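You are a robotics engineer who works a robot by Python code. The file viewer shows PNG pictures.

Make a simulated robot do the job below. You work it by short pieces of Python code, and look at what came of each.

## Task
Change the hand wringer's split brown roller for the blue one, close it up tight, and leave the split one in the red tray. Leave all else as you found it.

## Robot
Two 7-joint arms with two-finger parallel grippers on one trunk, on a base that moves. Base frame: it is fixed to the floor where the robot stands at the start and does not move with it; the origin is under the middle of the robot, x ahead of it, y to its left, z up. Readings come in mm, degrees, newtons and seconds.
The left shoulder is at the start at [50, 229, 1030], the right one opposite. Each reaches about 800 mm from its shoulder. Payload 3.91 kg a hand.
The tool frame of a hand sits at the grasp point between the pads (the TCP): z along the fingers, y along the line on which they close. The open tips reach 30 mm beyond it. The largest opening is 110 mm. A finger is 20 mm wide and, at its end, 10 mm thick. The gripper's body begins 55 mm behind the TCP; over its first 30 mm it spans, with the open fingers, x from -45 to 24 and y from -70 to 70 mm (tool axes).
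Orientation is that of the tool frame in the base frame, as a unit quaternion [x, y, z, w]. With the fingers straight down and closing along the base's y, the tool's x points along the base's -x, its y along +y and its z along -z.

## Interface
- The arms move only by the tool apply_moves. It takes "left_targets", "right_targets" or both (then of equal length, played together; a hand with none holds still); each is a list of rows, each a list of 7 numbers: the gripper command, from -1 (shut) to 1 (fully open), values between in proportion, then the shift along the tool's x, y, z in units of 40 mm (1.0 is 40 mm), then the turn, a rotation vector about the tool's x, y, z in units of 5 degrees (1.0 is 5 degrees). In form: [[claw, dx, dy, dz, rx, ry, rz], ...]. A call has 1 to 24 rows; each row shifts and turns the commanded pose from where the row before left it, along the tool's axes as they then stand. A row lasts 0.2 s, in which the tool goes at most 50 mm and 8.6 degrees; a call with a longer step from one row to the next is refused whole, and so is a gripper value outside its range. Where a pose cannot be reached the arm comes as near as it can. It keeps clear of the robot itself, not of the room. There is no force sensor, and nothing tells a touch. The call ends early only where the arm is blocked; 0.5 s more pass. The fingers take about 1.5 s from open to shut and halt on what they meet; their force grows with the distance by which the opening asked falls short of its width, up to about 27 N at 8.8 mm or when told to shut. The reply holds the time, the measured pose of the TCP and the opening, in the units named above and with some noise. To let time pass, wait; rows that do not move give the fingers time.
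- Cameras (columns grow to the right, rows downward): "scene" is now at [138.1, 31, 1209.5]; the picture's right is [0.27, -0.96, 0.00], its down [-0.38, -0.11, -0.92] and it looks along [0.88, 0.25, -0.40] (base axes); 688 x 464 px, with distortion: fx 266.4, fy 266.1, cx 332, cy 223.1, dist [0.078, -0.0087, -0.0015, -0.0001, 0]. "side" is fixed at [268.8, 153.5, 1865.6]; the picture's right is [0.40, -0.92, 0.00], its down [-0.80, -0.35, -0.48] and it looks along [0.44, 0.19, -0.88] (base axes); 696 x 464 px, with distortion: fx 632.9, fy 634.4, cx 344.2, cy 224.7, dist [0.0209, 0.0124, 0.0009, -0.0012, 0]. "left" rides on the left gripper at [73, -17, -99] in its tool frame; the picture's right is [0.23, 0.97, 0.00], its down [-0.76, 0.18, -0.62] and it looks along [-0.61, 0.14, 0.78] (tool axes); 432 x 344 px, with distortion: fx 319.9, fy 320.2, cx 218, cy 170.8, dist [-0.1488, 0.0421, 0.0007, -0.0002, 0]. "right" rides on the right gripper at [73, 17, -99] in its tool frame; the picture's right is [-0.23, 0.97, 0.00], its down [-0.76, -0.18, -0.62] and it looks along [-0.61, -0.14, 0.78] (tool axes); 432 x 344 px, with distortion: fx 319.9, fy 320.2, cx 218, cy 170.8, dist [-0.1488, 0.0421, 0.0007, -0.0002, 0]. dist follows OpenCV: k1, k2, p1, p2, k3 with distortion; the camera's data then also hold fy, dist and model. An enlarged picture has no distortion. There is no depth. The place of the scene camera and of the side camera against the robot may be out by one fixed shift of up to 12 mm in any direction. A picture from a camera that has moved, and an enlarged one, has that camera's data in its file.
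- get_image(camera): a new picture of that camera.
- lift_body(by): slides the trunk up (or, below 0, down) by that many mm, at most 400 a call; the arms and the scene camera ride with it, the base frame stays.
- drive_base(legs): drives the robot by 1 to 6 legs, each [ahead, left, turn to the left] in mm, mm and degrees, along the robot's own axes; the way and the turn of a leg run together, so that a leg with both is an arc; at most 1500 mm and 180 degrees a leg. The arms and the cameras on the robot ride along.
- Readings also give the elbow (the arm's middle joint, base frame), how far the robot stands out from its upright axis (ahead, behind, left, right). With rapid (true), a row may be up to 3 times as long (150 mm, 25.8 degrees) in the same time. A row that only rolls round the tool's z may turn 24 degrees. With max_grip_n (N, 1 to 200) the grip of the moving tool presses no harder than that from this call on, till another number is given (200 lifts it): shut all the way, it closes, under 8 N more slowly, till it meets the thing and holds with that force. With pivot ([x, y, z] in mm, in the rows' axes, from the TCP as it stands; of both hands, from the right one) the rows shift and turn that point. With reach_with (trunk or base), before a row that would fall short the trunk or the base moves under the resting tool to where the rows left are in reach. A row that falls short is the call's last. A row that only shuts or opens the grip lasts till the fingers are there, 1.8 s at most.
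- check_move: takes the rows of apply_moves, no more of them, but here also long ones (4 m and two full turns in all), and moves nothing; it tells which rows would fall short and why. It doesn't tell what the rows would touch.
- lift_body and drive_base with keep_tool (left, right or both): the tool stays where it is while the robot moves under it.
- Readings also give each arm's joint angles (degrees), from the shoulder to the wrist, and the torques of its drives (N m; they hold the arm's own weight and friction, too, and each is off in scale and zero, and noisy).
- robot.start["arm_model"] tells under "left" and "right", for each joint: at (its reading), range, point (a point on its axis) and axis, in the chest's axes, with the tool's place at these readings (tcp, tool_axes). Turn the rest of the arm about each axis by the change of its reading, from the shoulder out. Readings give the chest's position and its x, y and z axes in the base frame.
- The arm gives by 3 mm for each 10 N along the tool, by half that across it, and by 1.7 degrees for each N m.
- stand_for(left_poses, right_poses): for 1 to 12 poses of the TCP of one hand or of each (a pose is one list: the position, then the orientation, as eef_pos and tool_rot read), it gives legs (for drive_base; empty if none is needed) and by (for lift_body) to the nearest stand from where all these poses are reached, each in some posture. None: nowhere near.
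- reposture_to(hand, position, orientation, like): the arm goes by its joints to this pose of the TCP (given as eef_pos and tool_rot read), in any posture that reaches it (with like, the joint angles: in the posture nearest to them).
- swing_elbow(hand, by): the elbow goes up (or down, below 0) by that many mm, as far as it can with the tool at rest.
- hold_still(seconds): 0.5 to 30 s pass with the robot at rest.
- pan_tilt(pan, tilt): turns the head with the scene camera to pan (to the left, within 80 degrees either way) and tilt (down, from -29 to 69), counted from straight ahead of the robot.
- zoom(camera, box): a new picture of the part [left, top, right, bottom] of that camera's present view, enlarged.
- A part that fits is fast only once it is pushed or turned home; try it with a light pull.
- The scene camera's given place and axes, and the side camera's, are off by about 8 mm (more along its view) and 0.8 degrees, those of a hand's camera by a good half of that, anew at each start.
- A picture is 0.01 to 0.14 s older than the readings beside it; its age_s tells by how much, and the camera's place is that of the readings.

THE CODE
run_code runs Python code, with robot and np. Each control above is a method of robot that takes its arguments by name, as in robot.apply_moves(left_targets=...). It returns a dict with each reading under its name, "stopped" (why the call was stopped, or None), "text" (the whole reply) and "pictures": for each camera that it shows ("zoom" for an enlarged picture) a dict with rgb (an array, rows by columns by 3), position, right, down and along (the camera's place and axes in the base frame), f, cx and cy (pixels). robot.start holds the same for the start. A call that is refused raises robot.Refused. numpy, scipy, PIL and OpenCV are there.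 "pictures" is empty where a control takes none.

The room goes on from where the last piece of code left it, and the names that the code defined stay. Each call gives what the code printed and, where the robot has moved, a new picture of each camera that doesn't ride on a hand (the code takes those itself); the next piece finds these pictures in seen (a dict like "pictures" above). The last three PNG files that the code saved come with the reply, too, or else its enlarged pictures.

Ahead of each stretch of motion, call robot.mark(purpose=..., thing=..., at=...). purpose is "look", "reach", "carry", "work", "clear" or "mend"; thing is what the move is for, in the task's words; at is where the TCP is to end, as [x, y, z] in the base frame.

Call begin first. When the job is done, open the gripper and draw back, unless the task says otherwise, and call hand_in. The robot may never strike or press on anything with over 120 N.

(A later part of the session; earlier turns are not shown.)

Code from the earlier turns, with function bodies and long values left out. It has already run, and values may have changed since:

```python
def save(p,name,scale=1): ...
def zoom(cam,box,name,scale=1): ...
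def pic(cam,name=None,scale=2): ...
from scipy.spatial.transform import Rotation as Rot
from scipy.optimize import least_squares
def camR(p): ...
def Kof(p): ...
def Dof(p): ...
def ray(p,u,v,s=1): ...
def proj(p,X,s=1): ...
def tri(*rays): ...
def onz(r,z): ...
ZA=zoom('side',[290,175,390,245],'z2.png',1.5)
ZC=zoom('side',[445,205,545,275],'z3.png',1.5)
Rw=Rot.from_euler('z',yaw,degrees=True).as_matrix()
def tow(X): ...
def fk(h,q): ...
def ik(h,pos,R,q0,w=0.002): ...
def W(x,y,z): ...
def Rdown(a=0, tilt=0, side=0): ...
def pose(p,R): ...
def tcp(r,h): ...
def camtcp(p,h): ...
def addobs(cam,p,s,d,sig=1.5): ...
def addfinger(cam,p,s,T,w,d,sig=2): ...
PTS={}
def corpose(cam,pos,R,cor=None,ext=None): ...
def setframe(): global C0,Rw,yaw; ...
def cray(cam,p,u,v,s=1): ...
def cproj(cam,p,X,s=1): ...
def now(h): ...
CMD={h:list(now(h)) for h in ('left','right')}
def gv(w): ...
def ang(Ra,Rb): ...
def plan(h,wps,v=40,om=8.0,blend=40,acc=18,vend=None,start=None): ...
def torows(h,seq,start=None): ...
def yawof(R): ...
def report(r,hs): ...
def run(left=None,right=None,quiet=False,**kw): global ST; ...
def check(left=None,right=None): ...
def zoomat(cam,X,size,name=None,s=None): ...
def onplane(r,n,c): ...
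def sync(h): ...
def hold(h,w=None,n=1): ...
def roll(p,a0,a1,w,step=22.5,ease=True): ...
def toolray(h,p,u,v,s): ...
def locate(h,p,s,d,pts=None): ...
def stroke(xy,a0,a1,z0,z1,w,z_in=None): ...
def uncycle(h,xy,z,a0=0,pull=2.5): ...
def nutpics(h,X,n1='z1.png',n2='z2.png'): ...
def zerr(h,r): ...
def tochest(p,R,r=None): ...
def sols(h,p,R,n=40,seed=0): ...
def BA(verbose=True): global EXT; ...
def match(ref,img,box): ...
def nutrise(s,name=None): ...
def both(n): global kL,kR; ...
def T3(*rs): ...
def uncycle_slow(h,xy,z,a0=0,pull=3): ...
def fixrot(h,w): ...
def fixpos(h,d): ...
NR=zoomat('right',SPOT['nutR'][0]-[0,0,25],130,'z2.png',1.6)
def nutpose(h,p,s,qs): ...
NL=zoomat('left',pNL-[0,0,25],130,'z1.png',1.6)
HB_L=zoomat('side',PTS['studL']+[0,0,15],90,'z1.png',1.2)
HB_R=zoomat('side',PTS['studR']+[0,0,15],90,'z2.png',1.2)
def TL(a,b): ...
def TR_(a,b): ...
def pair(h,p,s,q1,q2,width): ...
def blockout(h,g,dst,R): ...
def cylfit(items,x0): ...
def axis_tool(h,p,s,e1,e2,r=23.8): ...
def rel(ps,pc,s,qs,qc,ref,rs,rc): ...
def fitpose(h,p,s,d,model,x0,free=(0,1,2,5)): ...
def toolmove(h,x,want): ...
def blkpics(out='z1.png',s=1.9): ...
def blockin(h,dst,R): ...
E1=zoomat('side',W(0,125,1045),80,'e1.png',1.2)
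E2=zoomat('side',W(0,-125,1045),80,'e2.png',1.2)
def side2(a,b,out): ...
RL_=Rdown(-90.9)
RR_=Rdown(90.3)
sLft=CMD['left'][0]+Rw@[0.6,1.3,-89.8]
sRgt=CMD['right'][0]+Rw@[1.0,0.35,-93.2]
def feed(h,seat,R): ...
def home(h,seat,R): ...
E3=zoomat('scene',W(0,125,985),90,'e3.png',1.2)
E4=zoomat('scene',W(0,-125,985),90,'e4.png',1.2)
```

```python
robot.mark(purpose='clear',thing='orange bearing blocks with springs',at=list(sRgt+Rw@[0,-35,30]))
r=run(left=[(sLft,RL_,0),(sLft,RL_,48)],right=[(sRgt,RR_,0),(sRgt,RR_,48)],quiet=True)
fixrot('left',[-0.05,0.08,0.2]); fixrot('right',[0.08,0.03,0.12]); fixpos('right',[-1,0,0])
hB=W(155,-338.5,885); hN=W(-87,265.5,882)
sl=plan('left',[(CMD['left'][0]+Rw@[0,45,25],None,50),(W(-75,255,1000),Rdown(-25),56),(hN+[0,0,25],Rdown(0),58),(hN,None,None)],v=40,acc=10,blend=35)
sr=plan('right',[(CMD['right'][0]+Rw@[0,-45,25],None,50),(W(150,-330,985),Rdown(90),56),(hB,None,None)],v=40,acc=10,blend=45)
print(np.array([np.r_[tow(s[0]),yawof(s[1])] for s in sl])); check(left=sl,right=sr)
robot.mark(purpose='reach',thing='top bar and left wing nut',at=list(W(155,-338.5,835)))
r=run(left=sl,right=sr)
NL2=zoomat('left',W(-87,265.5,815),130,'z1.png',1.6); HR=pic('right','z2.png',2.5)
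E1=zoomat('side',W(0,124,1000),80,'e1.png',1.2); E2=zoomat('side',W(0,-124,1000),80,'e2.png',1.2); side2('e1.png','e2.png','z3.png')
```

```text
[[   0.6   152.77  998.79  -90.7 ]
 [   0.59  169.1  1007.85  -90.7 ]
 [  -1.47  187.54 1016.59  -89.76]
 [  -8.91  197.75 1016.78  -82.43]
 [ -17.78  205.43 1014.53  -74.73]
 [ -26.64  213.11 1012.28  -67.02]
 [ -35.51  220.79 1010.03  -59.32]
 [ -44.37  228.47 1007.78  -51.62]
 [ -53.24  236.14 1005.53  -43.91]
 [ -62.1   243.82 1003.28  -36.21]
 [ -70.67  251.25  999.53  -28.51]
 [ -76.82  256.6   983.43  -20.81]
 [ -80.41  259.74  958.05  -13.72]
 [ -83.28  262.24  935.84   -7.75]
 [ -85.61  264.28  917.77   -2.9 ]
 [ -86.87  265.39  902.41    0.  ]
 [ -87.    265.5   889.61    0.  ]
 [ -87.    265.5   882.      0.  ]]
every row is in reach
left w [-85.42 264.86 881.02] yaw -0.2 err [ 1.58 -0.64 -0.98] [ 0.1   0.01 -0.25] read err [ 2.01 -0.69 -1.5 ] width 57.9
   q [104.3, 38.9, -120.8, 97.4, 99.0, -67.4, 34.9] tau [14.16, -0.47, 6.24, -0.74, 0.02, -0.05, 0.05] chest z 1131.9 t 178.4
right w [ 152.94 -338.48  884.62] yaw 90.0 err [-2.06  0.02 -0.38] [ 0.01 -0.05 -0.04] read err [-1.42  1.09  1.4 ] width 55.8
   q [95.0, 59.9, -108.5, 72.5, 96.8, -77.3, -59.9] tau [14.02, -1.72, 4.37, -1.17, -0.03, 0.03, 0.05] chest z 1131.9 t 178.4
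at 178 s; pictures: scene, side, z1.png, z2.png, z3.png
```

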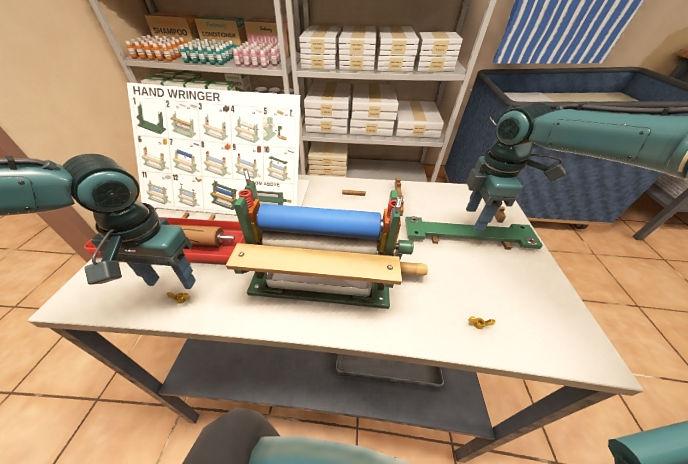

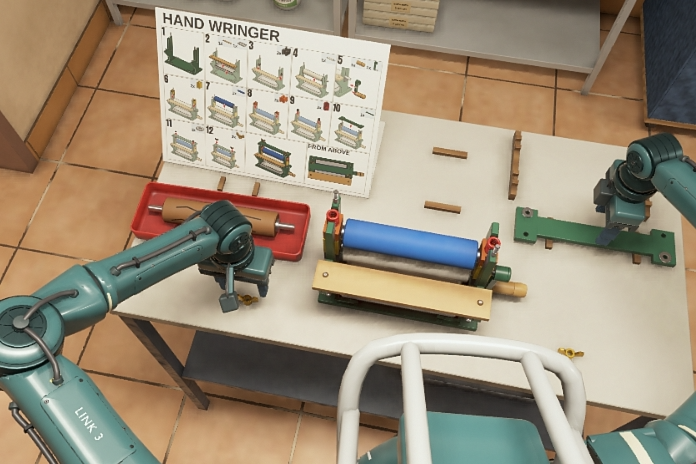

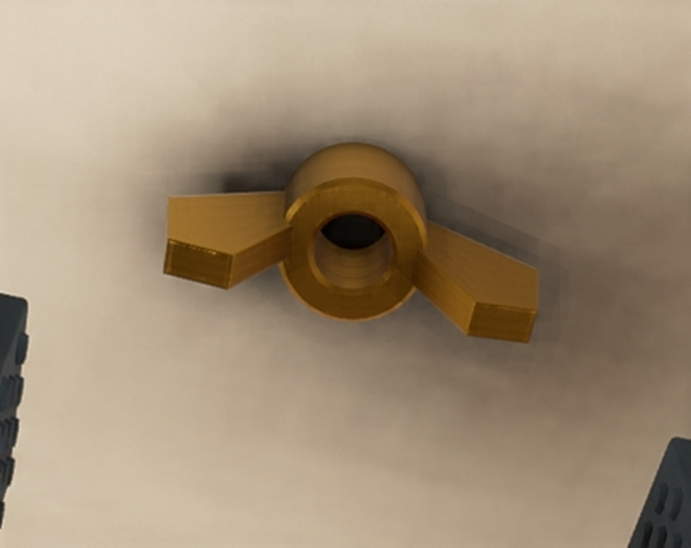

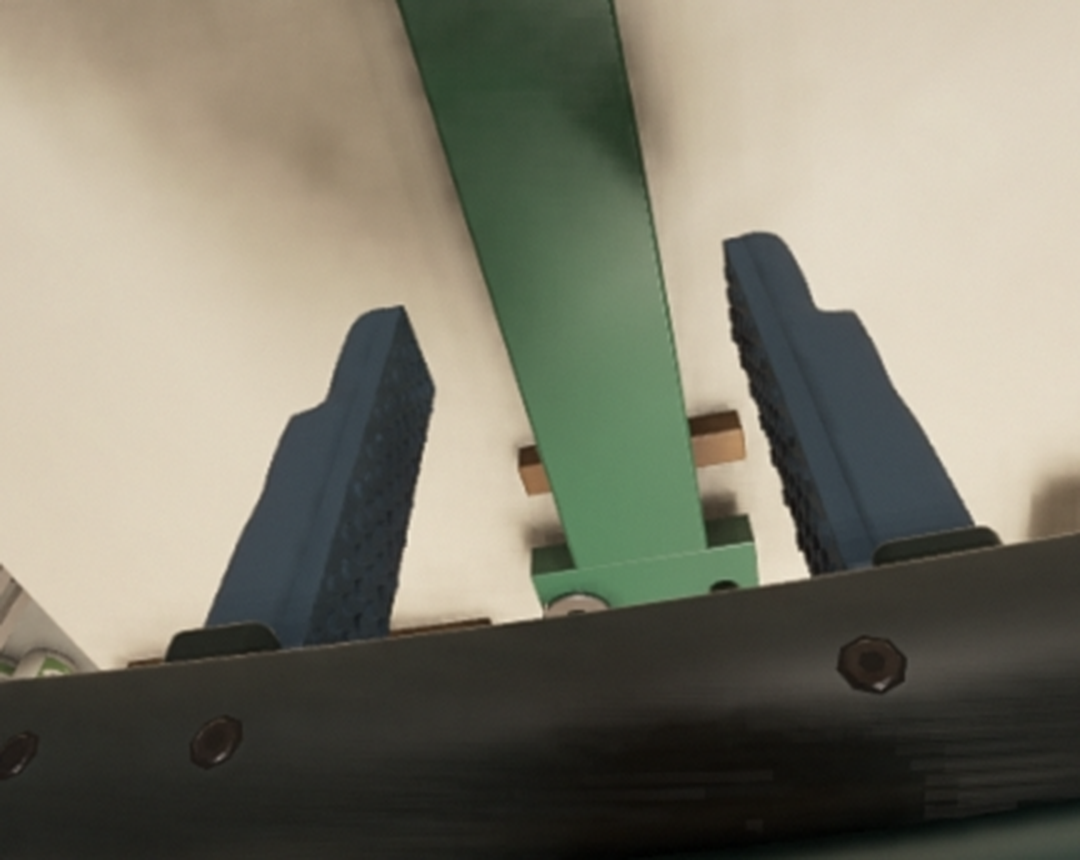

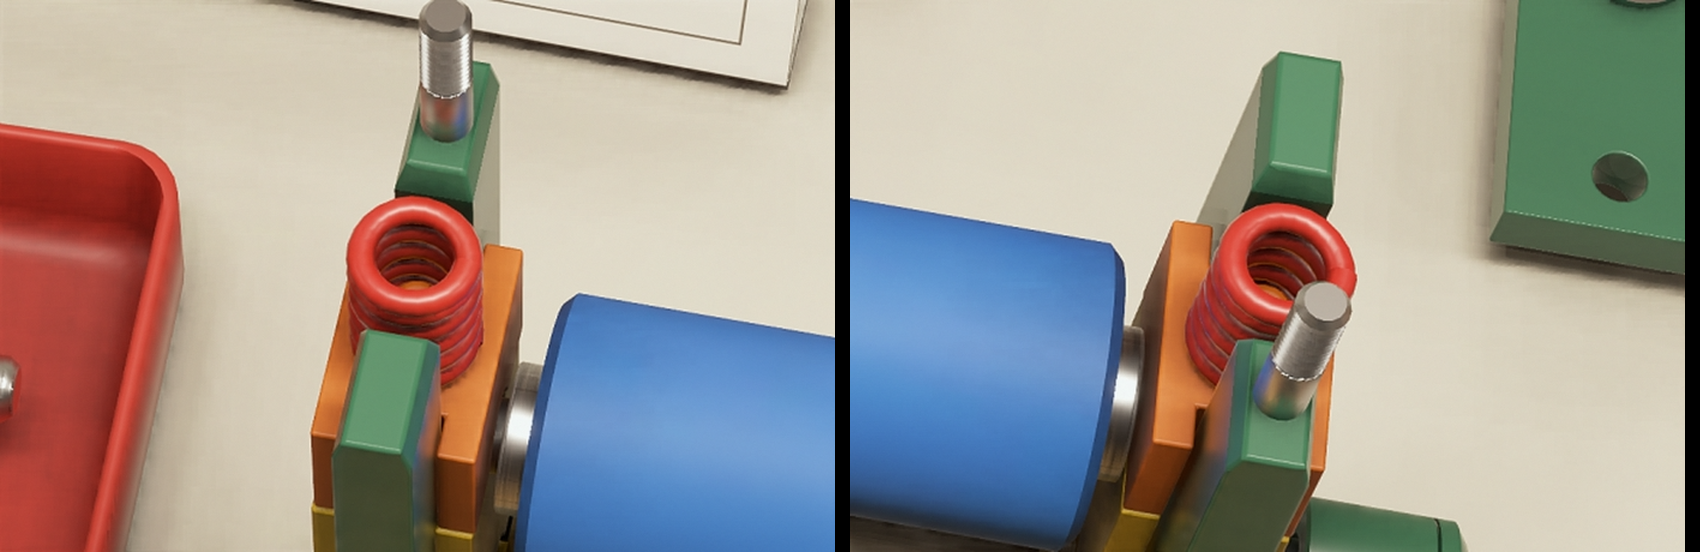

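```python
NM={'in-':(1.95,-12.9,0),'if-':(-1.95,-12.9,0),'in+':(1.95,12.9,0),'if+':(-1.95,12.9,0),'on-':(1.95,-20,.4),'of-':(-1.95,-20,.4),'on+':(1.95,20,.4),'of+':(-1.95,20,.4)}
nl=fitpose('left',NL2,1.6,{'in-':(232,256),'if-':(227,289),'on-':(167,240),'of-':(163,273),'in+':(473,301),'if+':(466,335),'on+':(535,310),'of+':(527,343)},NM,[0,0,58,0,0,0])
fitpose('left',NL,1.6,{'in-':(208,308),'if-':(202,350),'on-':(122,288),'of-':(118,328),'in+':(521,365),'if+':(510,404),'on+':(602,372),'of+':(590,410)},NM,[0,0,13,0,0,0])
fitpose('right',NR,1.6,{'in-':(205,365),'if-':(217,404),'on-':(123,375),'of-':(135,412),'in+':(528,306),'if+':(534,347),'on+':(615,283),'of+':(620,325)},NM,[0,0,13,0,0,0])
for z in (64,65.5):
    print(z,[onz(toolray('right',HR,*q,2.5),z) for q in [(397,0),(577,568),(612,0),(707,549),(532,575),(753,542)]])
```

```text
left pose in tool [ 3.55  0.26 59.04  0.    0.   -1.73] rms 0.12
left pose in tool [ 2.36 -0.37 11.12  0.    0.   -1.37] rms 0.14
right pose in tool [ 0.1   0.46 14.11  0.    0.    0.44] rms 0.13
64 [array([ 55.06, -20.4 ,  64.  ]), array([-103.72,  -19.62,   64.  ]), array([45.74, 18.38, 64.  ]), array([-104.26,   19.14,   64.  ]), array([-103.83,  -33.45,   64.  ]), array([-104.45,   32.64,   64.  ])]
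65.5 [array([ 54.88, -20.72,  65.5 ]), array([-105.38,  -19.93,   65.5 ]), array([45.48, 18.43, 65.5 ]), array([-105.93,   19.2 ,   65.5 ]), array([-105.49,  -33.89,   65.5 ]), array([-106.12,   32.82,   65.5 ])]
at 178 s; pictures: none, as the robot has not moved
```

```python
nl[0]-=0.3; nl[2]-=0.5
qL=toolmove('left',nl,[0,0,12.0]); RqL=CMD['left'][1]@Rot.from_euler('z',-1.6,degrees=True).as_matrix()
qR=toolmove('right',np.array([0,-0.7,64.8]),[0,0,15.2]); RqR=CMD['right'][1]@Rot.from_euler('z',-0.29,degrees=True).as_matrix()
print(tow(qL),tow(qR))
r=run(left=plan('left',[(qL,RqL,52)],v=16,acc=10,vend=3),right=plan('right',[(qR,RqR,48)],v=16,acc=10,vend=3))
NL3=zoomat('left',qL-[0,0,20],130,'z1.png',1.6); HR=pic('right','z2.png',2.5)
```

```text
[-90.25 265.76 835.46] [ 155.7 -338.5  835.4]
left w [-88.9  265.64 835.31] yaw 1.5 err [ 1.35 -0.12 -0.15] [ 0.16 -0.2  -0.1 ] read err [-0.06 -0.02  1.64] width 51.7
   q [100.8, 37.6, -123.9, 96.4, 96.1, -62.1, 37.6] tau [13.6, -1.12, 6.11, -0.87, 0.04, -0.04, 0.06] chest z 1126.7 t 180.0
right w [ 156.29 -337.55  835.28] yaw 90.4 err [ 0.59  0.95 -0.12] [ 0.12 -0.1   0.09] read err [-0.75  1.31  0.2 ] width 47.7
   q [88.9, 58.0, -108.3, 69.5, 96.4, -71.7, -61.3] tau [13.57, -1.26, 4.13, -1.07, -0.02, 0.07, 0.09] chest z 1126.7 t 180.0
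at 180 s; pictures: scene, side, z1.png, z2.png
```

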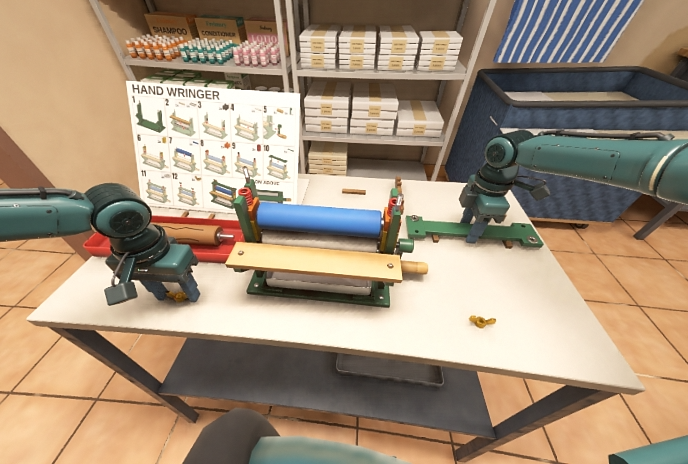

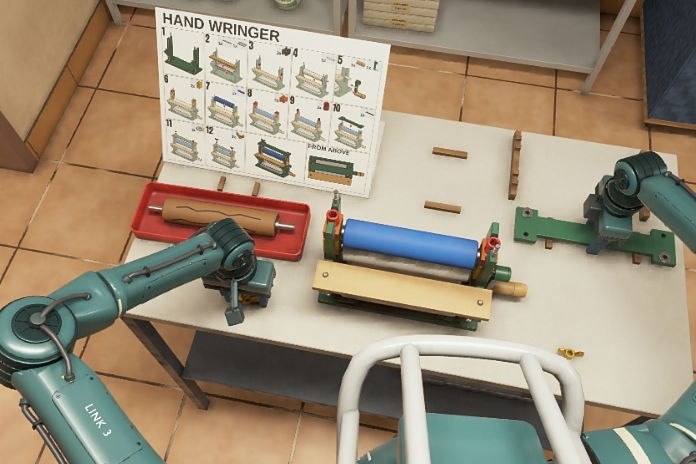

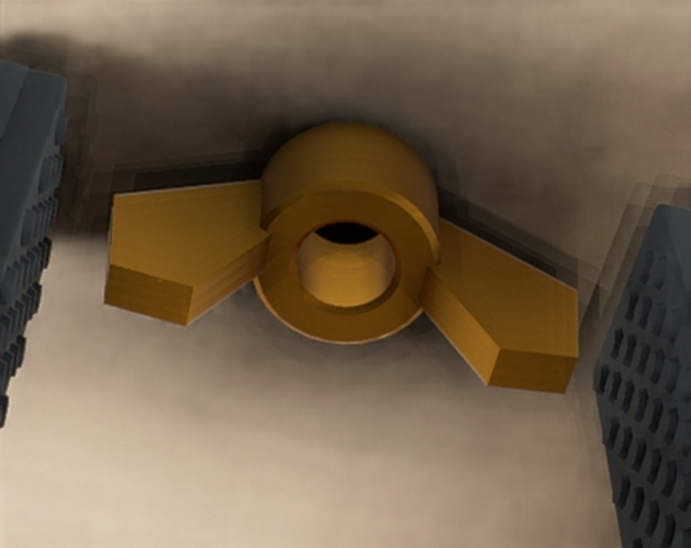

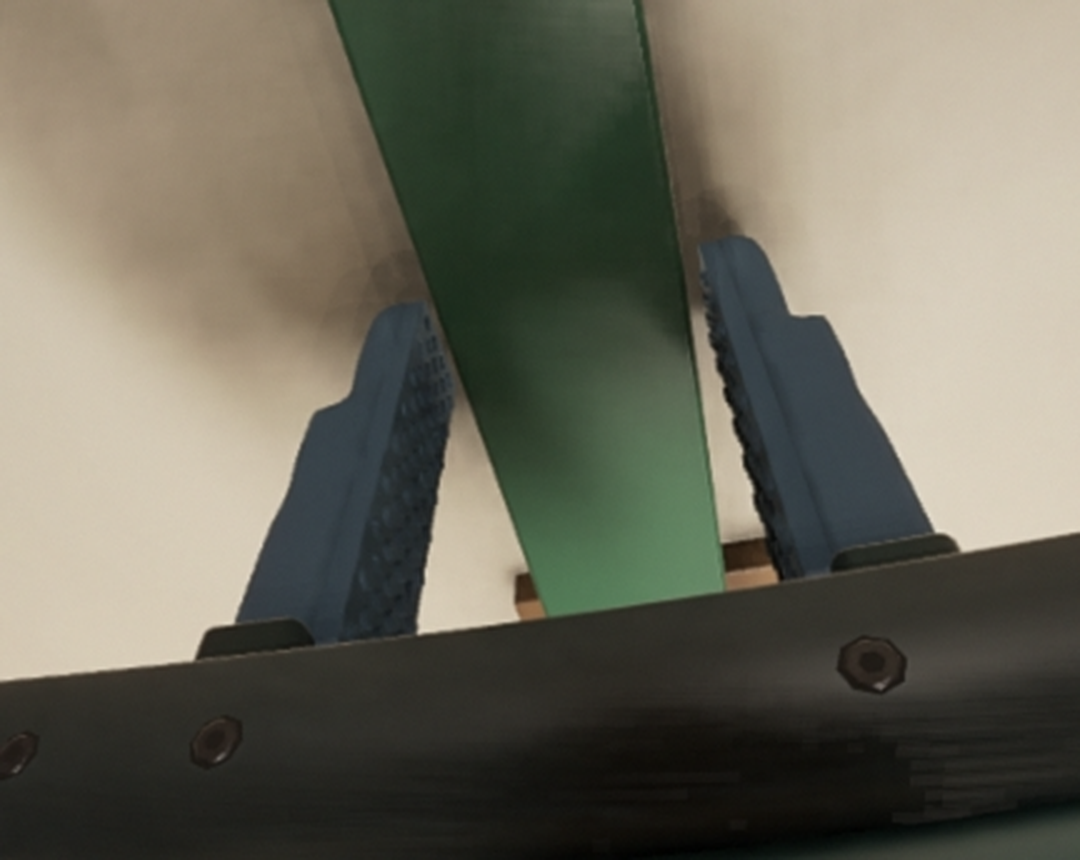

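```python
nl=fitpose('left',NL3,1.6,{'in-':(193,285),'if-':(186,326),'on-':(108,264),'of-':(104,304),'in+':(499,347),'if+':(486,386),'on+':(578,356),'of+':(565,394)},NM,[0,0,12,0,0,0])
print([onz(toolray('right',HR,*q,2.5),15.2) for q in [(328,0),(550,615),(640,0),(725,591)]])
```

```text
left pose in tool [ 0.39 -0.21 13.13  0.    0.    0.08] rms 0.13
[array([ 63.01, -18.76,  15.2 ]), array([-63.5, -18.4,  15.2]), array([53.44, 20.45, 15.2 ]), array([-64.15,  19.97,  15.2 ])]
at 180 s; pictures: none, as the robot has not moved
```

```python
qR=toolmove('right',np.array([0,0.8,15.2]),[0,0,15.2])
r=run(right=[(qR,RqR,46)]*2+[(qR,RqR,0)],quiet=True); print(r['right_width'])
hBar=W(0,0,1075)
sr=plan('right',[(qR+[0,0,120],None,0),(W(154,-230,1080),Rdown(90),None),(W(10,-12,1100),None,None),(hBar+[0,0,12],None,None),(hBar,None,None)],v=34,acc=7,blend=70,vend=3)
print(len(sr)); print(np.array([tow(s[0]) for s in sr])); check(right=sr)
```

```text
39.9
23
[[ 154.9  -338.5   842.13]
 [ 154.9  -338.5   855.45]
 [ 154.9  -338.5   875.4 ]
 [ 154.9  -338.39  901.92]
 [ 154.87 -334.37  932.72]
 [ 154.78 -324.35  962.03]
 [ 154.65 -308.34  989.1 ]
 [ 154.47 -287.25 1014.26]
 [ 153.8  -265.38 1038.58]
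 [ 149.46 -242.32 1058.33]
 [ 140.86 -217.9  1072.78]
 [ 128.02 -192.11 1081.94]
 [ 111.06 -164.99 1085.96]
 [  92.89 -137.49 1088.49]
 [  74.72 -109.98 1091.01]
 [  56.93  -83.05 1093.48]
 [  41.14  -59.15 1095.67]
 [  27.54  -38.55 1097.56]
 [  16.11  -21.25 1099.15]
 [   7.23   -8.76 1096.01]
 [   1.24   -1.49 1087.88]
 [   0.      0.   1079.92]
 [   0.      0.   1075.  ]]
every row is in reach
at 181 s; pictures: scene, side
```

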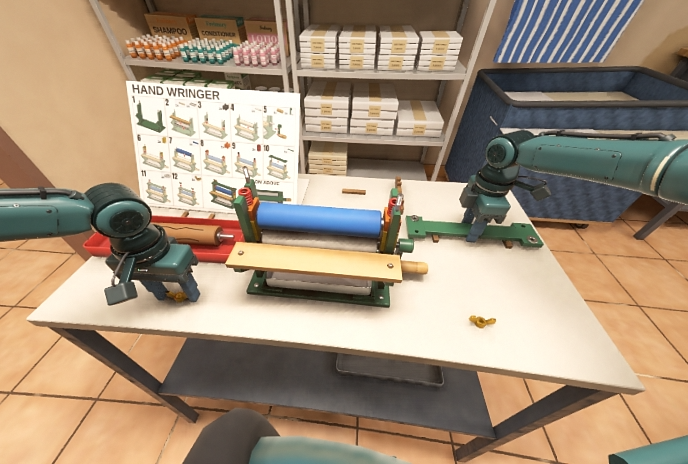

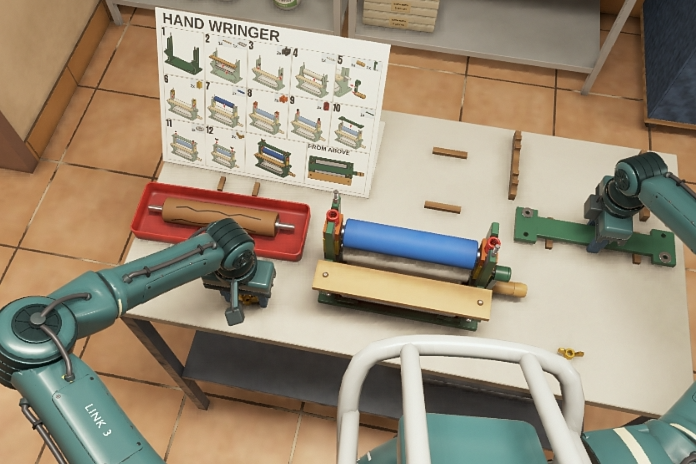

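```python
robot.mark(purpose='carry',thing='top bar with washers',at=list(W(0,0,1036)))
r=run(right=sr)
E1=zoomat('side',W(0,125,1045),90,'e1.png',1.2); E2=zoomat('side',W(0,-125,1045),90,'e2.png',1.2)
E3=zoomat('scene',W(0,125,1040),100,'e3.png',1.2); E4=zoomat('scene',W(0,-125,1040),100,'e4.png',1.2)
side2('e1.png','e2.png','z1.png'); side2('e3.png','e4.png','z2.png')
```

```text
right w [   2.03   -0.45 1074.26] yaw 89.7 err [ 2.03 -0.45 -0.74] [-0.1   0.03 -0.26] read err [ 0.39  1.34 -1.1 ] width 39.9
   q [112.6, 23.6, -96.9, 86.6, 110.5, -93.6, -8.8] tau [16.81, -0.88, 5.42, -2.52, -0.05, 0.11, 0.0] chest z 1128.6 t 186.4
at 186 s; pictures: scene, side, z1.png, z2.png
```

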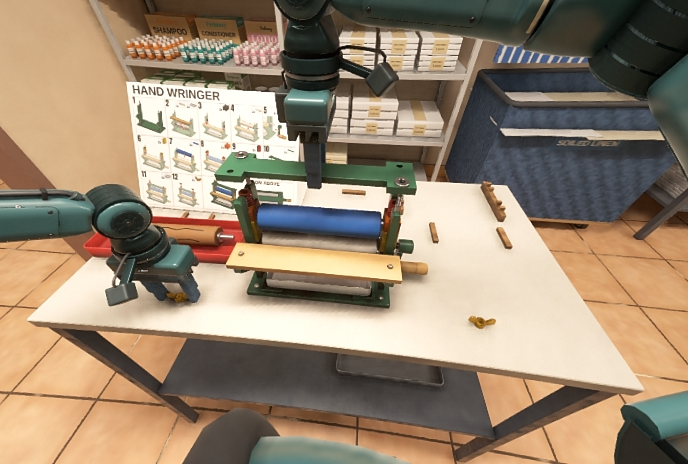

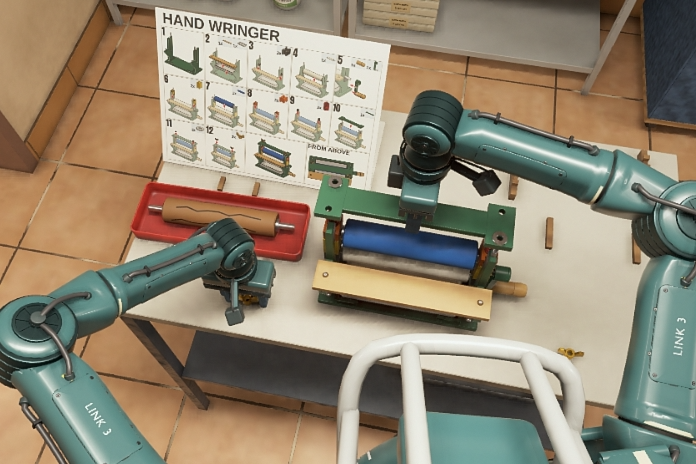

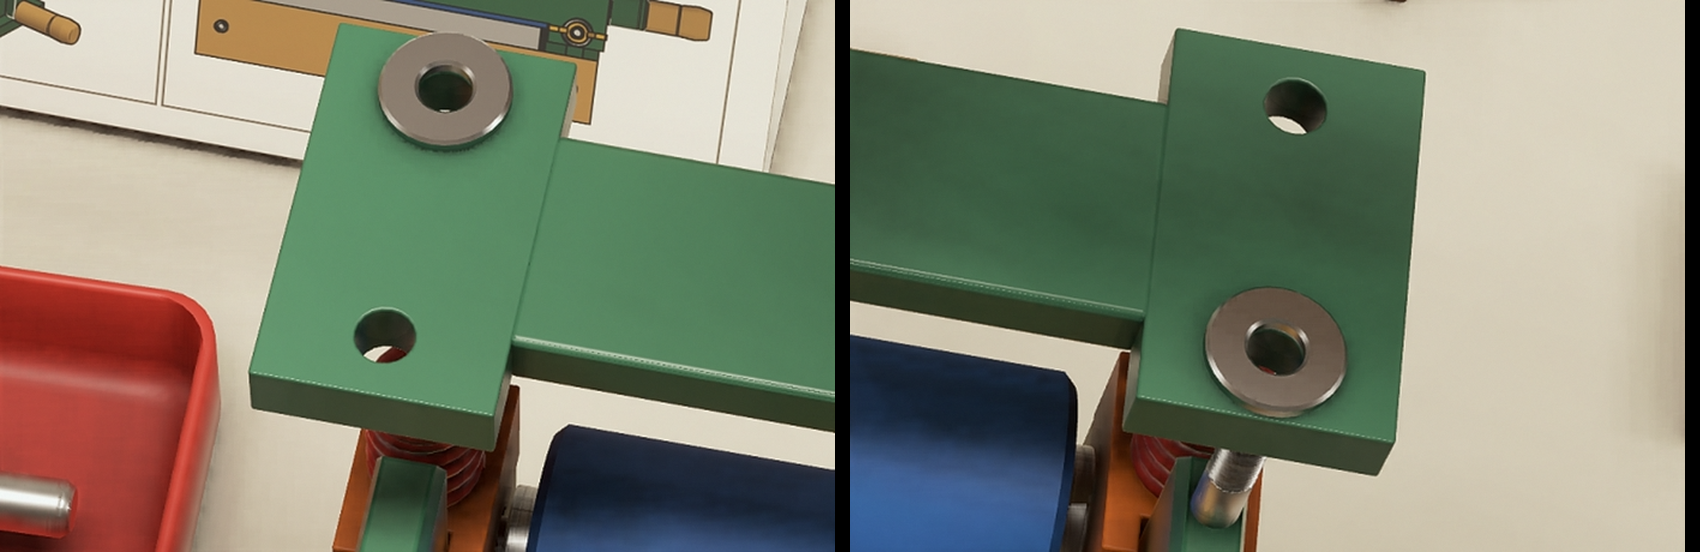

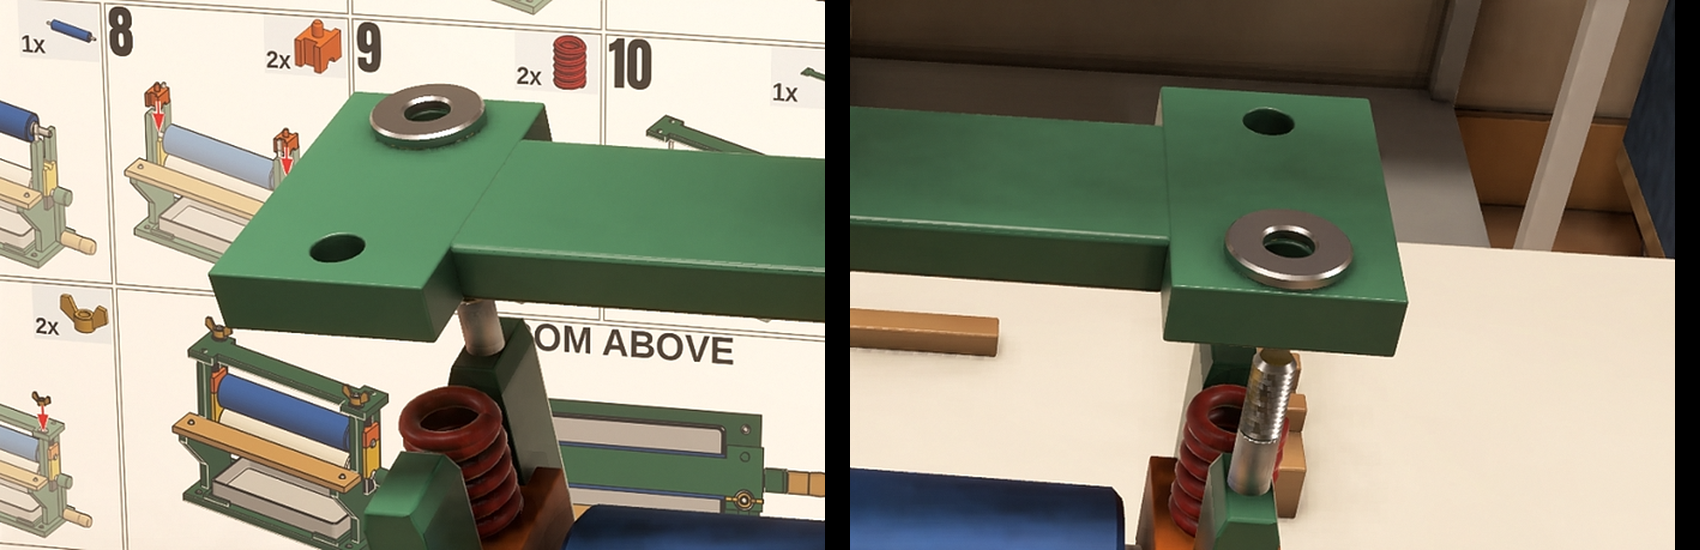

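```python
D={}
for k,qs,qc in [('FL',(249,374),(209,275)),('FL2',(492,416),(426,289)),('BL',(337,24),(355,92)),('BL2',(577,64),(544,103)),('holeL',(385,335),(337,247)),('studL',(444,85),(428,110))]:
    D[k]=rel(E1,E3,1.2,qs,qc,PTS['pL_fbo'],(381,458),(397,453))-tow(PTS[k])
refR=W(-14.95,-120.45,1008.9)
for k,qs,qc in [('FR2',(287,397),(318,287)),('FR',(545,442),(558,302)),('BR2',(326,28),(310,86)),('BR',(576,71),(518,99)),('holeR',(445,106),(418,122)),('studR',(426,348),(439,242))]:
    D[k]=rel(E2,E4,1.2,qs,qc,refR,(331,458),(375,456))-tow(PTS[k])
for k,v in D.items(): print(k,v)
print(cproj('side',E1,PTS['pL_fbo'],1.2),cproj('scene',E3,PTS['pL_fbo'],1.2),cproj('side',E2,refR,1.2),cproj('scene',E4,refR,1.2))
```

```text
[ -31.12  146.23 1059.23] [0.32 0.32]
[ -30.79  106.62 1058.83] [0.65 0.65]
[  36.86  146.08 1059.06] [0.55 0.55]
[  36.06  106.11 1059.71] [0.14 0.14]
[ -20.39  126.47 1059.87] [0.2 0.2]
[  26.58  126.22 1061.95] [0.32 0.32]
[ -33.48 -103.22 1059.99] [1.57 1.57]
[ -33.36 -143.34 1059.84] [1.17 1.17]
[  34.12 -103.97 1060.27] [1.24 1.24]
[  34.18 -143.82 1059.91] [1.25 1.25]
[  23.68 -123.91 1059.77] [1.14 1.14]
[ -22.6  -123.53 1063.4 ] [1.14 1.14]
FL [ 2.81  1.76 38.68]
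FL2 [ 2.98  1.64 38.18]
BL [ 3.1   1.55 38.32]
BL2 [ 2.26  0.99 38.95]
holeL [ 2.55  1.51 39.13]
studL [ 3.77  1.28 23.28]
FR2 [ 0.37  1.9  39.33]
FR [ 0.25  1.51 39.17]
BR2 [ 0.46  1.33 39.56]
BR [ 0.51  1.12 39.18]
holeR [ 0.57  1.2  39.03]
studR [ 0.4   1.55 24.76]
[[381.49 457.54]] [[400.43 451.65]] [[339.98 457.13]] [[370.59 454.79]]
at 186 s; pictures: none, as the robot has not moved
```

```python
def fitbar(obs,free=(0,1,2,3,5)):
    rs=[(k,)+cray(cam,p,*q,s) for cam,p,s,d in obs for k,q in d.items()]; c=W(0,0,1020.8); free=list(free)
    def f(y):
        x=np.zeros(6); x[free]=y; R=Rw@Rot.from_rotvec(np.radians(x[3:])).as_matrix()@Rw.T
        return np.concatenate([np.cross(c+Rw@x[:3]+R@(PTS[k]-c)-o,v) for k,o,v in rs])
    s_=least_squares(f,np.zeros(len(free))); x=np.zeros(6); x[free]=s_.x; print(x,'rms %.2f'%np.sqrt(np.mean(s_.fun**2)*1.5)); return x
oS=[('side',E1,1.2,dict(FL=(249,374),FL2=(492,416),BL=(337,24),BL2=(577,64),holeL=(385,335))),('side',E2,1.2,dict(FR2=(287,397),FR=(545,442),BR2=(326,28),BR=(576,71),holeR=(445,106)))]
oC=[('scene',E3,1.2,dict(FL=(209,275),FL2=(426,289),BL=(355,92),BL2=(544,103),holeL=(337,247))),('scene',E4,1.2,dict(FR2=(318,287),FR=(558,302),BR2=(310,86),BR=(518,99),holeR=(418,122)))]
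fitbar(oS);fitbar(oC);xb=fitbar(oS+oC)
print('seated check'); fitbar([('side',ZA,1.5,dict(holeL=(421,473),FL=(282,514),FL2=(534,557),BL2=(617,187))),('side',ZC,1.5,dict(holeR=(545,194),BR=(679,157),BR2=(422,115),FR=(647,541),FR2=(382,500)))])
print('lift-off'); fitbar([('side',HB_L,1.2,dict(holeL=(360,497),FL=(224,536),BL=(310,184),BL2=(550,224))),('side',HB_R,1.2,dict(FR=(554,345),FR2=(296,301)))])
print('washers',tow(onz(cray('side',E1,444,85,1.2),1020.8+xb[2]+2.5)),tow(onz(cray('side',E2,426,348,1.2),1020.8+xb[2]+2.5)))
```

```text
[ 0.64  1.59 39.8   0.24  0.   -0.34] rms 0.15
[ 1.61  1.81 38.77 -0.08  0.   -0.47] rms 0.21
[ 1.16  1.73 39.   -0.1   0.   -0.52] rms 0.22
seated check
[ 0.33  0.06 -0.61 -0.23  0.   -0.11] rms 0.10
lift-off
[-1.5   0.56 40.79  0.33  0.    0.15] rms 0.14
washers [  26.03  126.49 1062.3 ] [ -22.5  -123.43 1062.3 ]
at 186 s; pictures: none, as the robot has not moved
```

```python
seatB=CMD['right'][0]+Rw@[-1.0,-1.65,-39.0]; RB2=Rdown(90.38)
sr=[(seatB+[0,0,d],RB2,0) for d in (37,34.5,32.5,30.5,28.5,26,23,20.5,18.5,16.5,14.5,12.5)]
r=run(right=sr)
E1=zoomat('side',W(0,125,1030),90,'e1.png',1.2); E2=zoomat('side',W(0,-125,1030),90,'e2.png',1.2)
E3=zoomat('scene',W(0,125,1025),100,'e3.png',1.2); E4=zoomat('scene',W(0,-125,1025),100,'e4.png',1.2)
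side2('e1.png','e2.png','z1.png'); side2('e3.png','e4.png','z2.png')
```

```text
right w [   0.01   -0.93 1046.93] yaw 90.3 err [ 1.01  0.72 -1.57] [-0.05  0.01 -0.11] read err [ 1.03  0.82 -0.3 ] width 39.9
   q [110.9, 24.5, -98.7, 89.1, 108.9, -90.6, -8.5] tau [16.86, -0.6, 5.83, -2.54, -0.1, 0.11, 0.06] chest z 1128.7 t 189.1
at 189 s; pictures: scene, side, z1.png, z2.png
```

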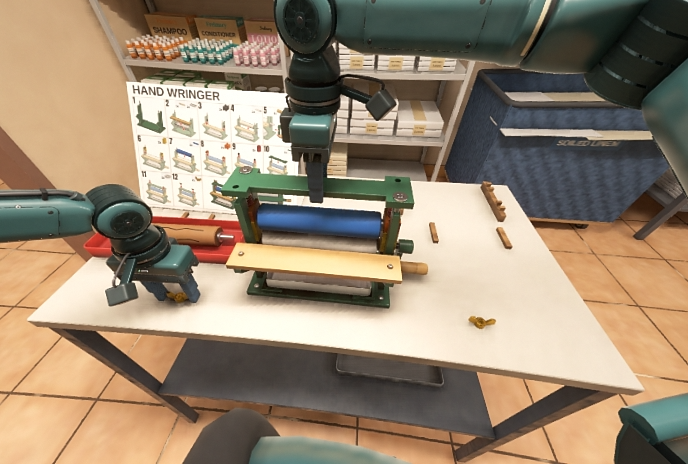

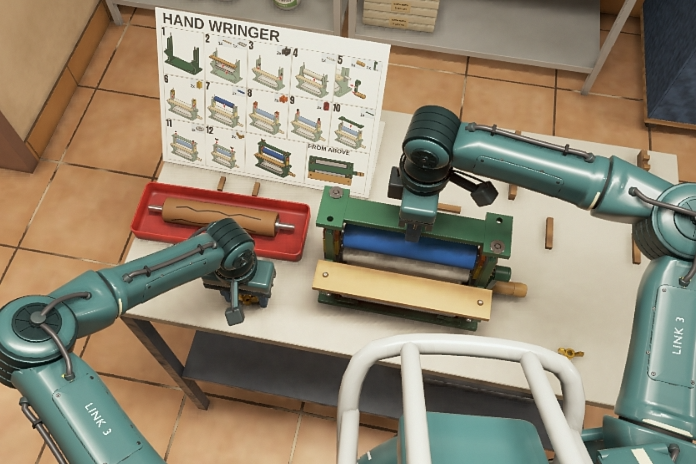

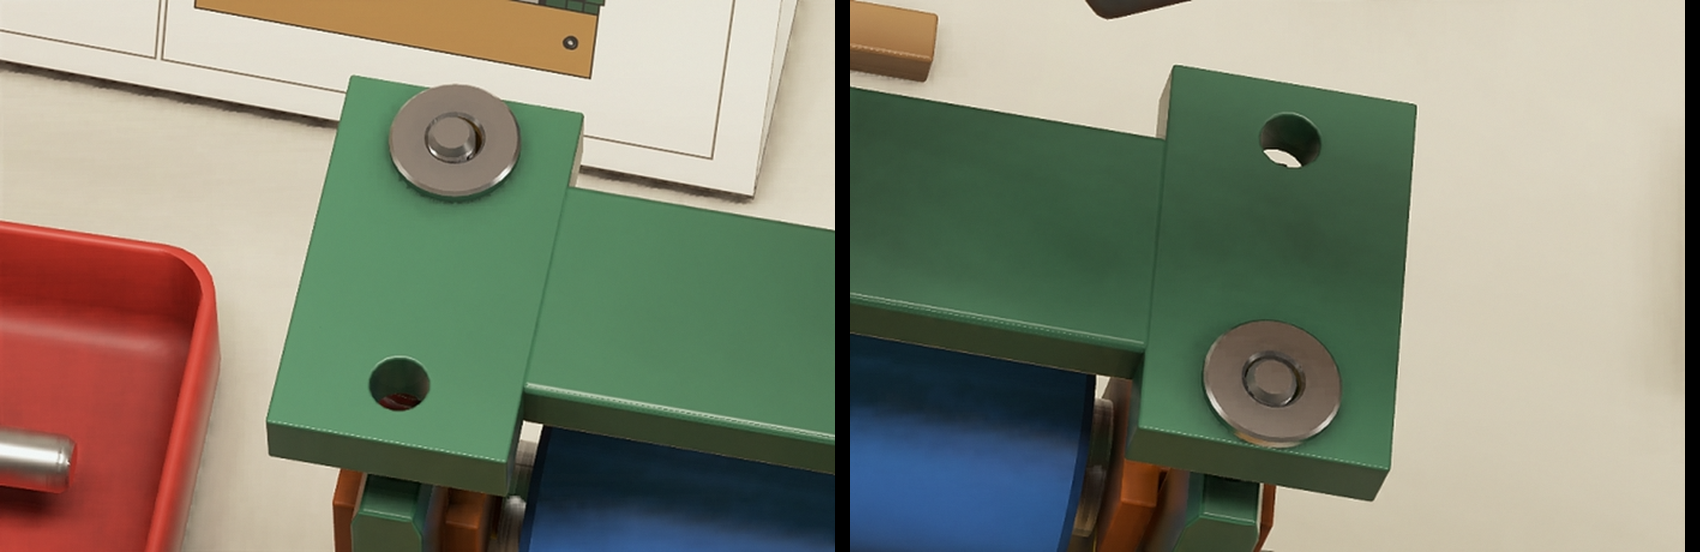

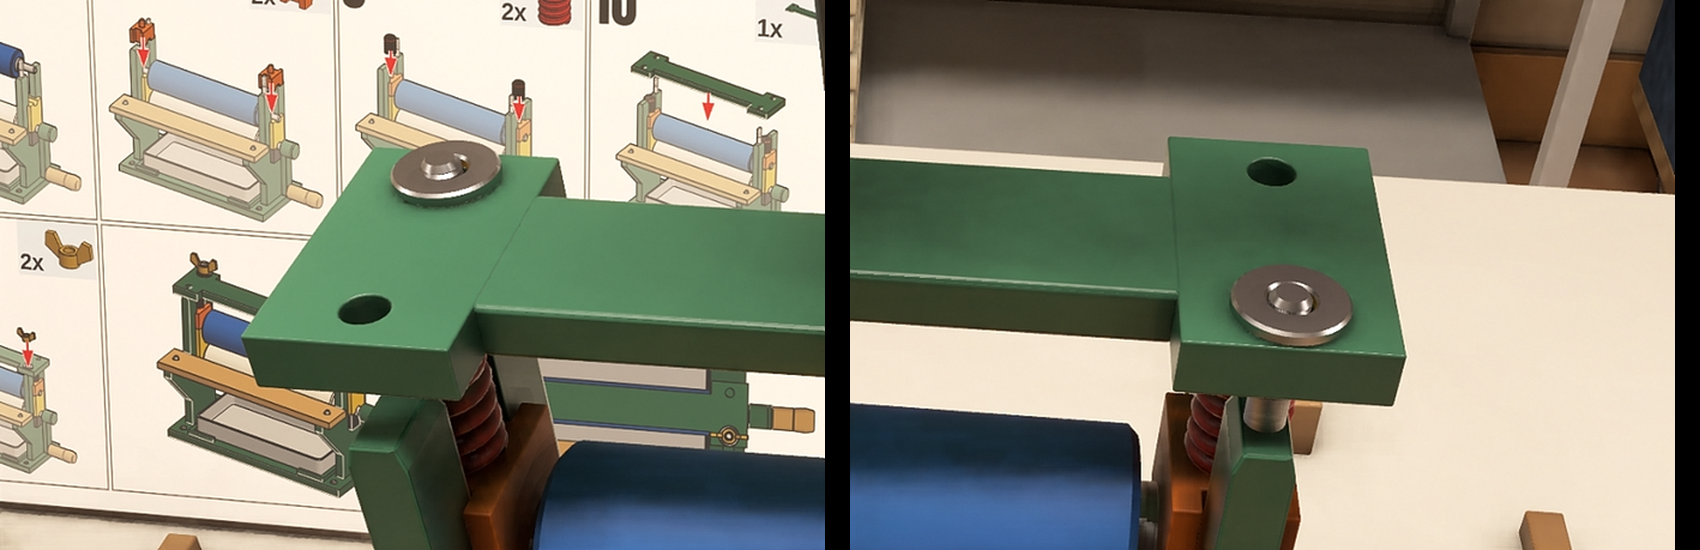

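```python
r=run(right=[(seatB+[0,0,d],RB2,0) for d in (10,7,4,1.5,-0.8,-2.5)])
qL=toolmove('left',nl,[0,0,12.3])
robot.mark(purpose='clear',thing='top bar',at=list(seatB+[0,0,70]))
r=run(left=[(qL,RqL,52),(qL,RqL,0)],right=[(seatB+[0,0,-1.2],RB2,0),(seatB+[0,0,-1.2],RB2,56)])
E1=zoomat('side',W(0,125,1025),90,'e1.png',1.2); E2=zoomat('side',W(0,-125,1025),90,'e2.png',1.2)
E3=zoomat('scene',W(0,125,1015),100,'e3.png',1.2); E4=zoomat('scene',W(0,-125,1015),100,'e4.png',1.2)
side2('e1.png','e2.png','z1.png'); side2('e3.png','e4.png','z2.png')
NL4=zoomat('left',qL-[0,0,20],130,'z3.png',1.6)
```

```text
right w [  -0.87   -1.46 1035.88] yaw 90.3 err [0.13 0.19 2.38] [ 0.07  0.02 -0.12] read err [0.31 1.28 2.3 ] width 39.9
   q [109.6, 24.8, -99.2, 90.0, 107.6, -89.3, -8.0] tau [14.22, -1.95, 4.12, -2.53, -0.19, 0.06, 0.0] chest z 1128.8 t 190.5
left w [-89.04 265.39 833.8 ] yaw 1.4 err [ 1.6  -0.15 -0.83] [ 0.21 -0.26 -0.16] read err [ 1.04 -0.26 -1.03] width 40.5
   q [100.3, 37.6, -124.1, 96.3, 95.7, -61.7, 37.8] tau [13.52, -0.94, 6.0, -0.78, 0.06, 0.01, 0.05] chest z 1128.7 t 191.6
right w [  -0.18   -1.62 1033.45] yaw 90.2 err [ 0.82  0.03 -1.35] [ 0.1  -0.08 -0.17] read err [ 1.29  1.07 -0.3 ] width 55.7
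   q [109.4, 24.8, -99.2, 90.1, 107.5, -89.2, -8.0] tau [15.32, -0.99, 4.37, -2.18, -0.02, 0.04, 0.04] chest z 1128.7 t 191.6
at 192 s; pictures: scene, side, z1.png, z2.png, z3.png
```

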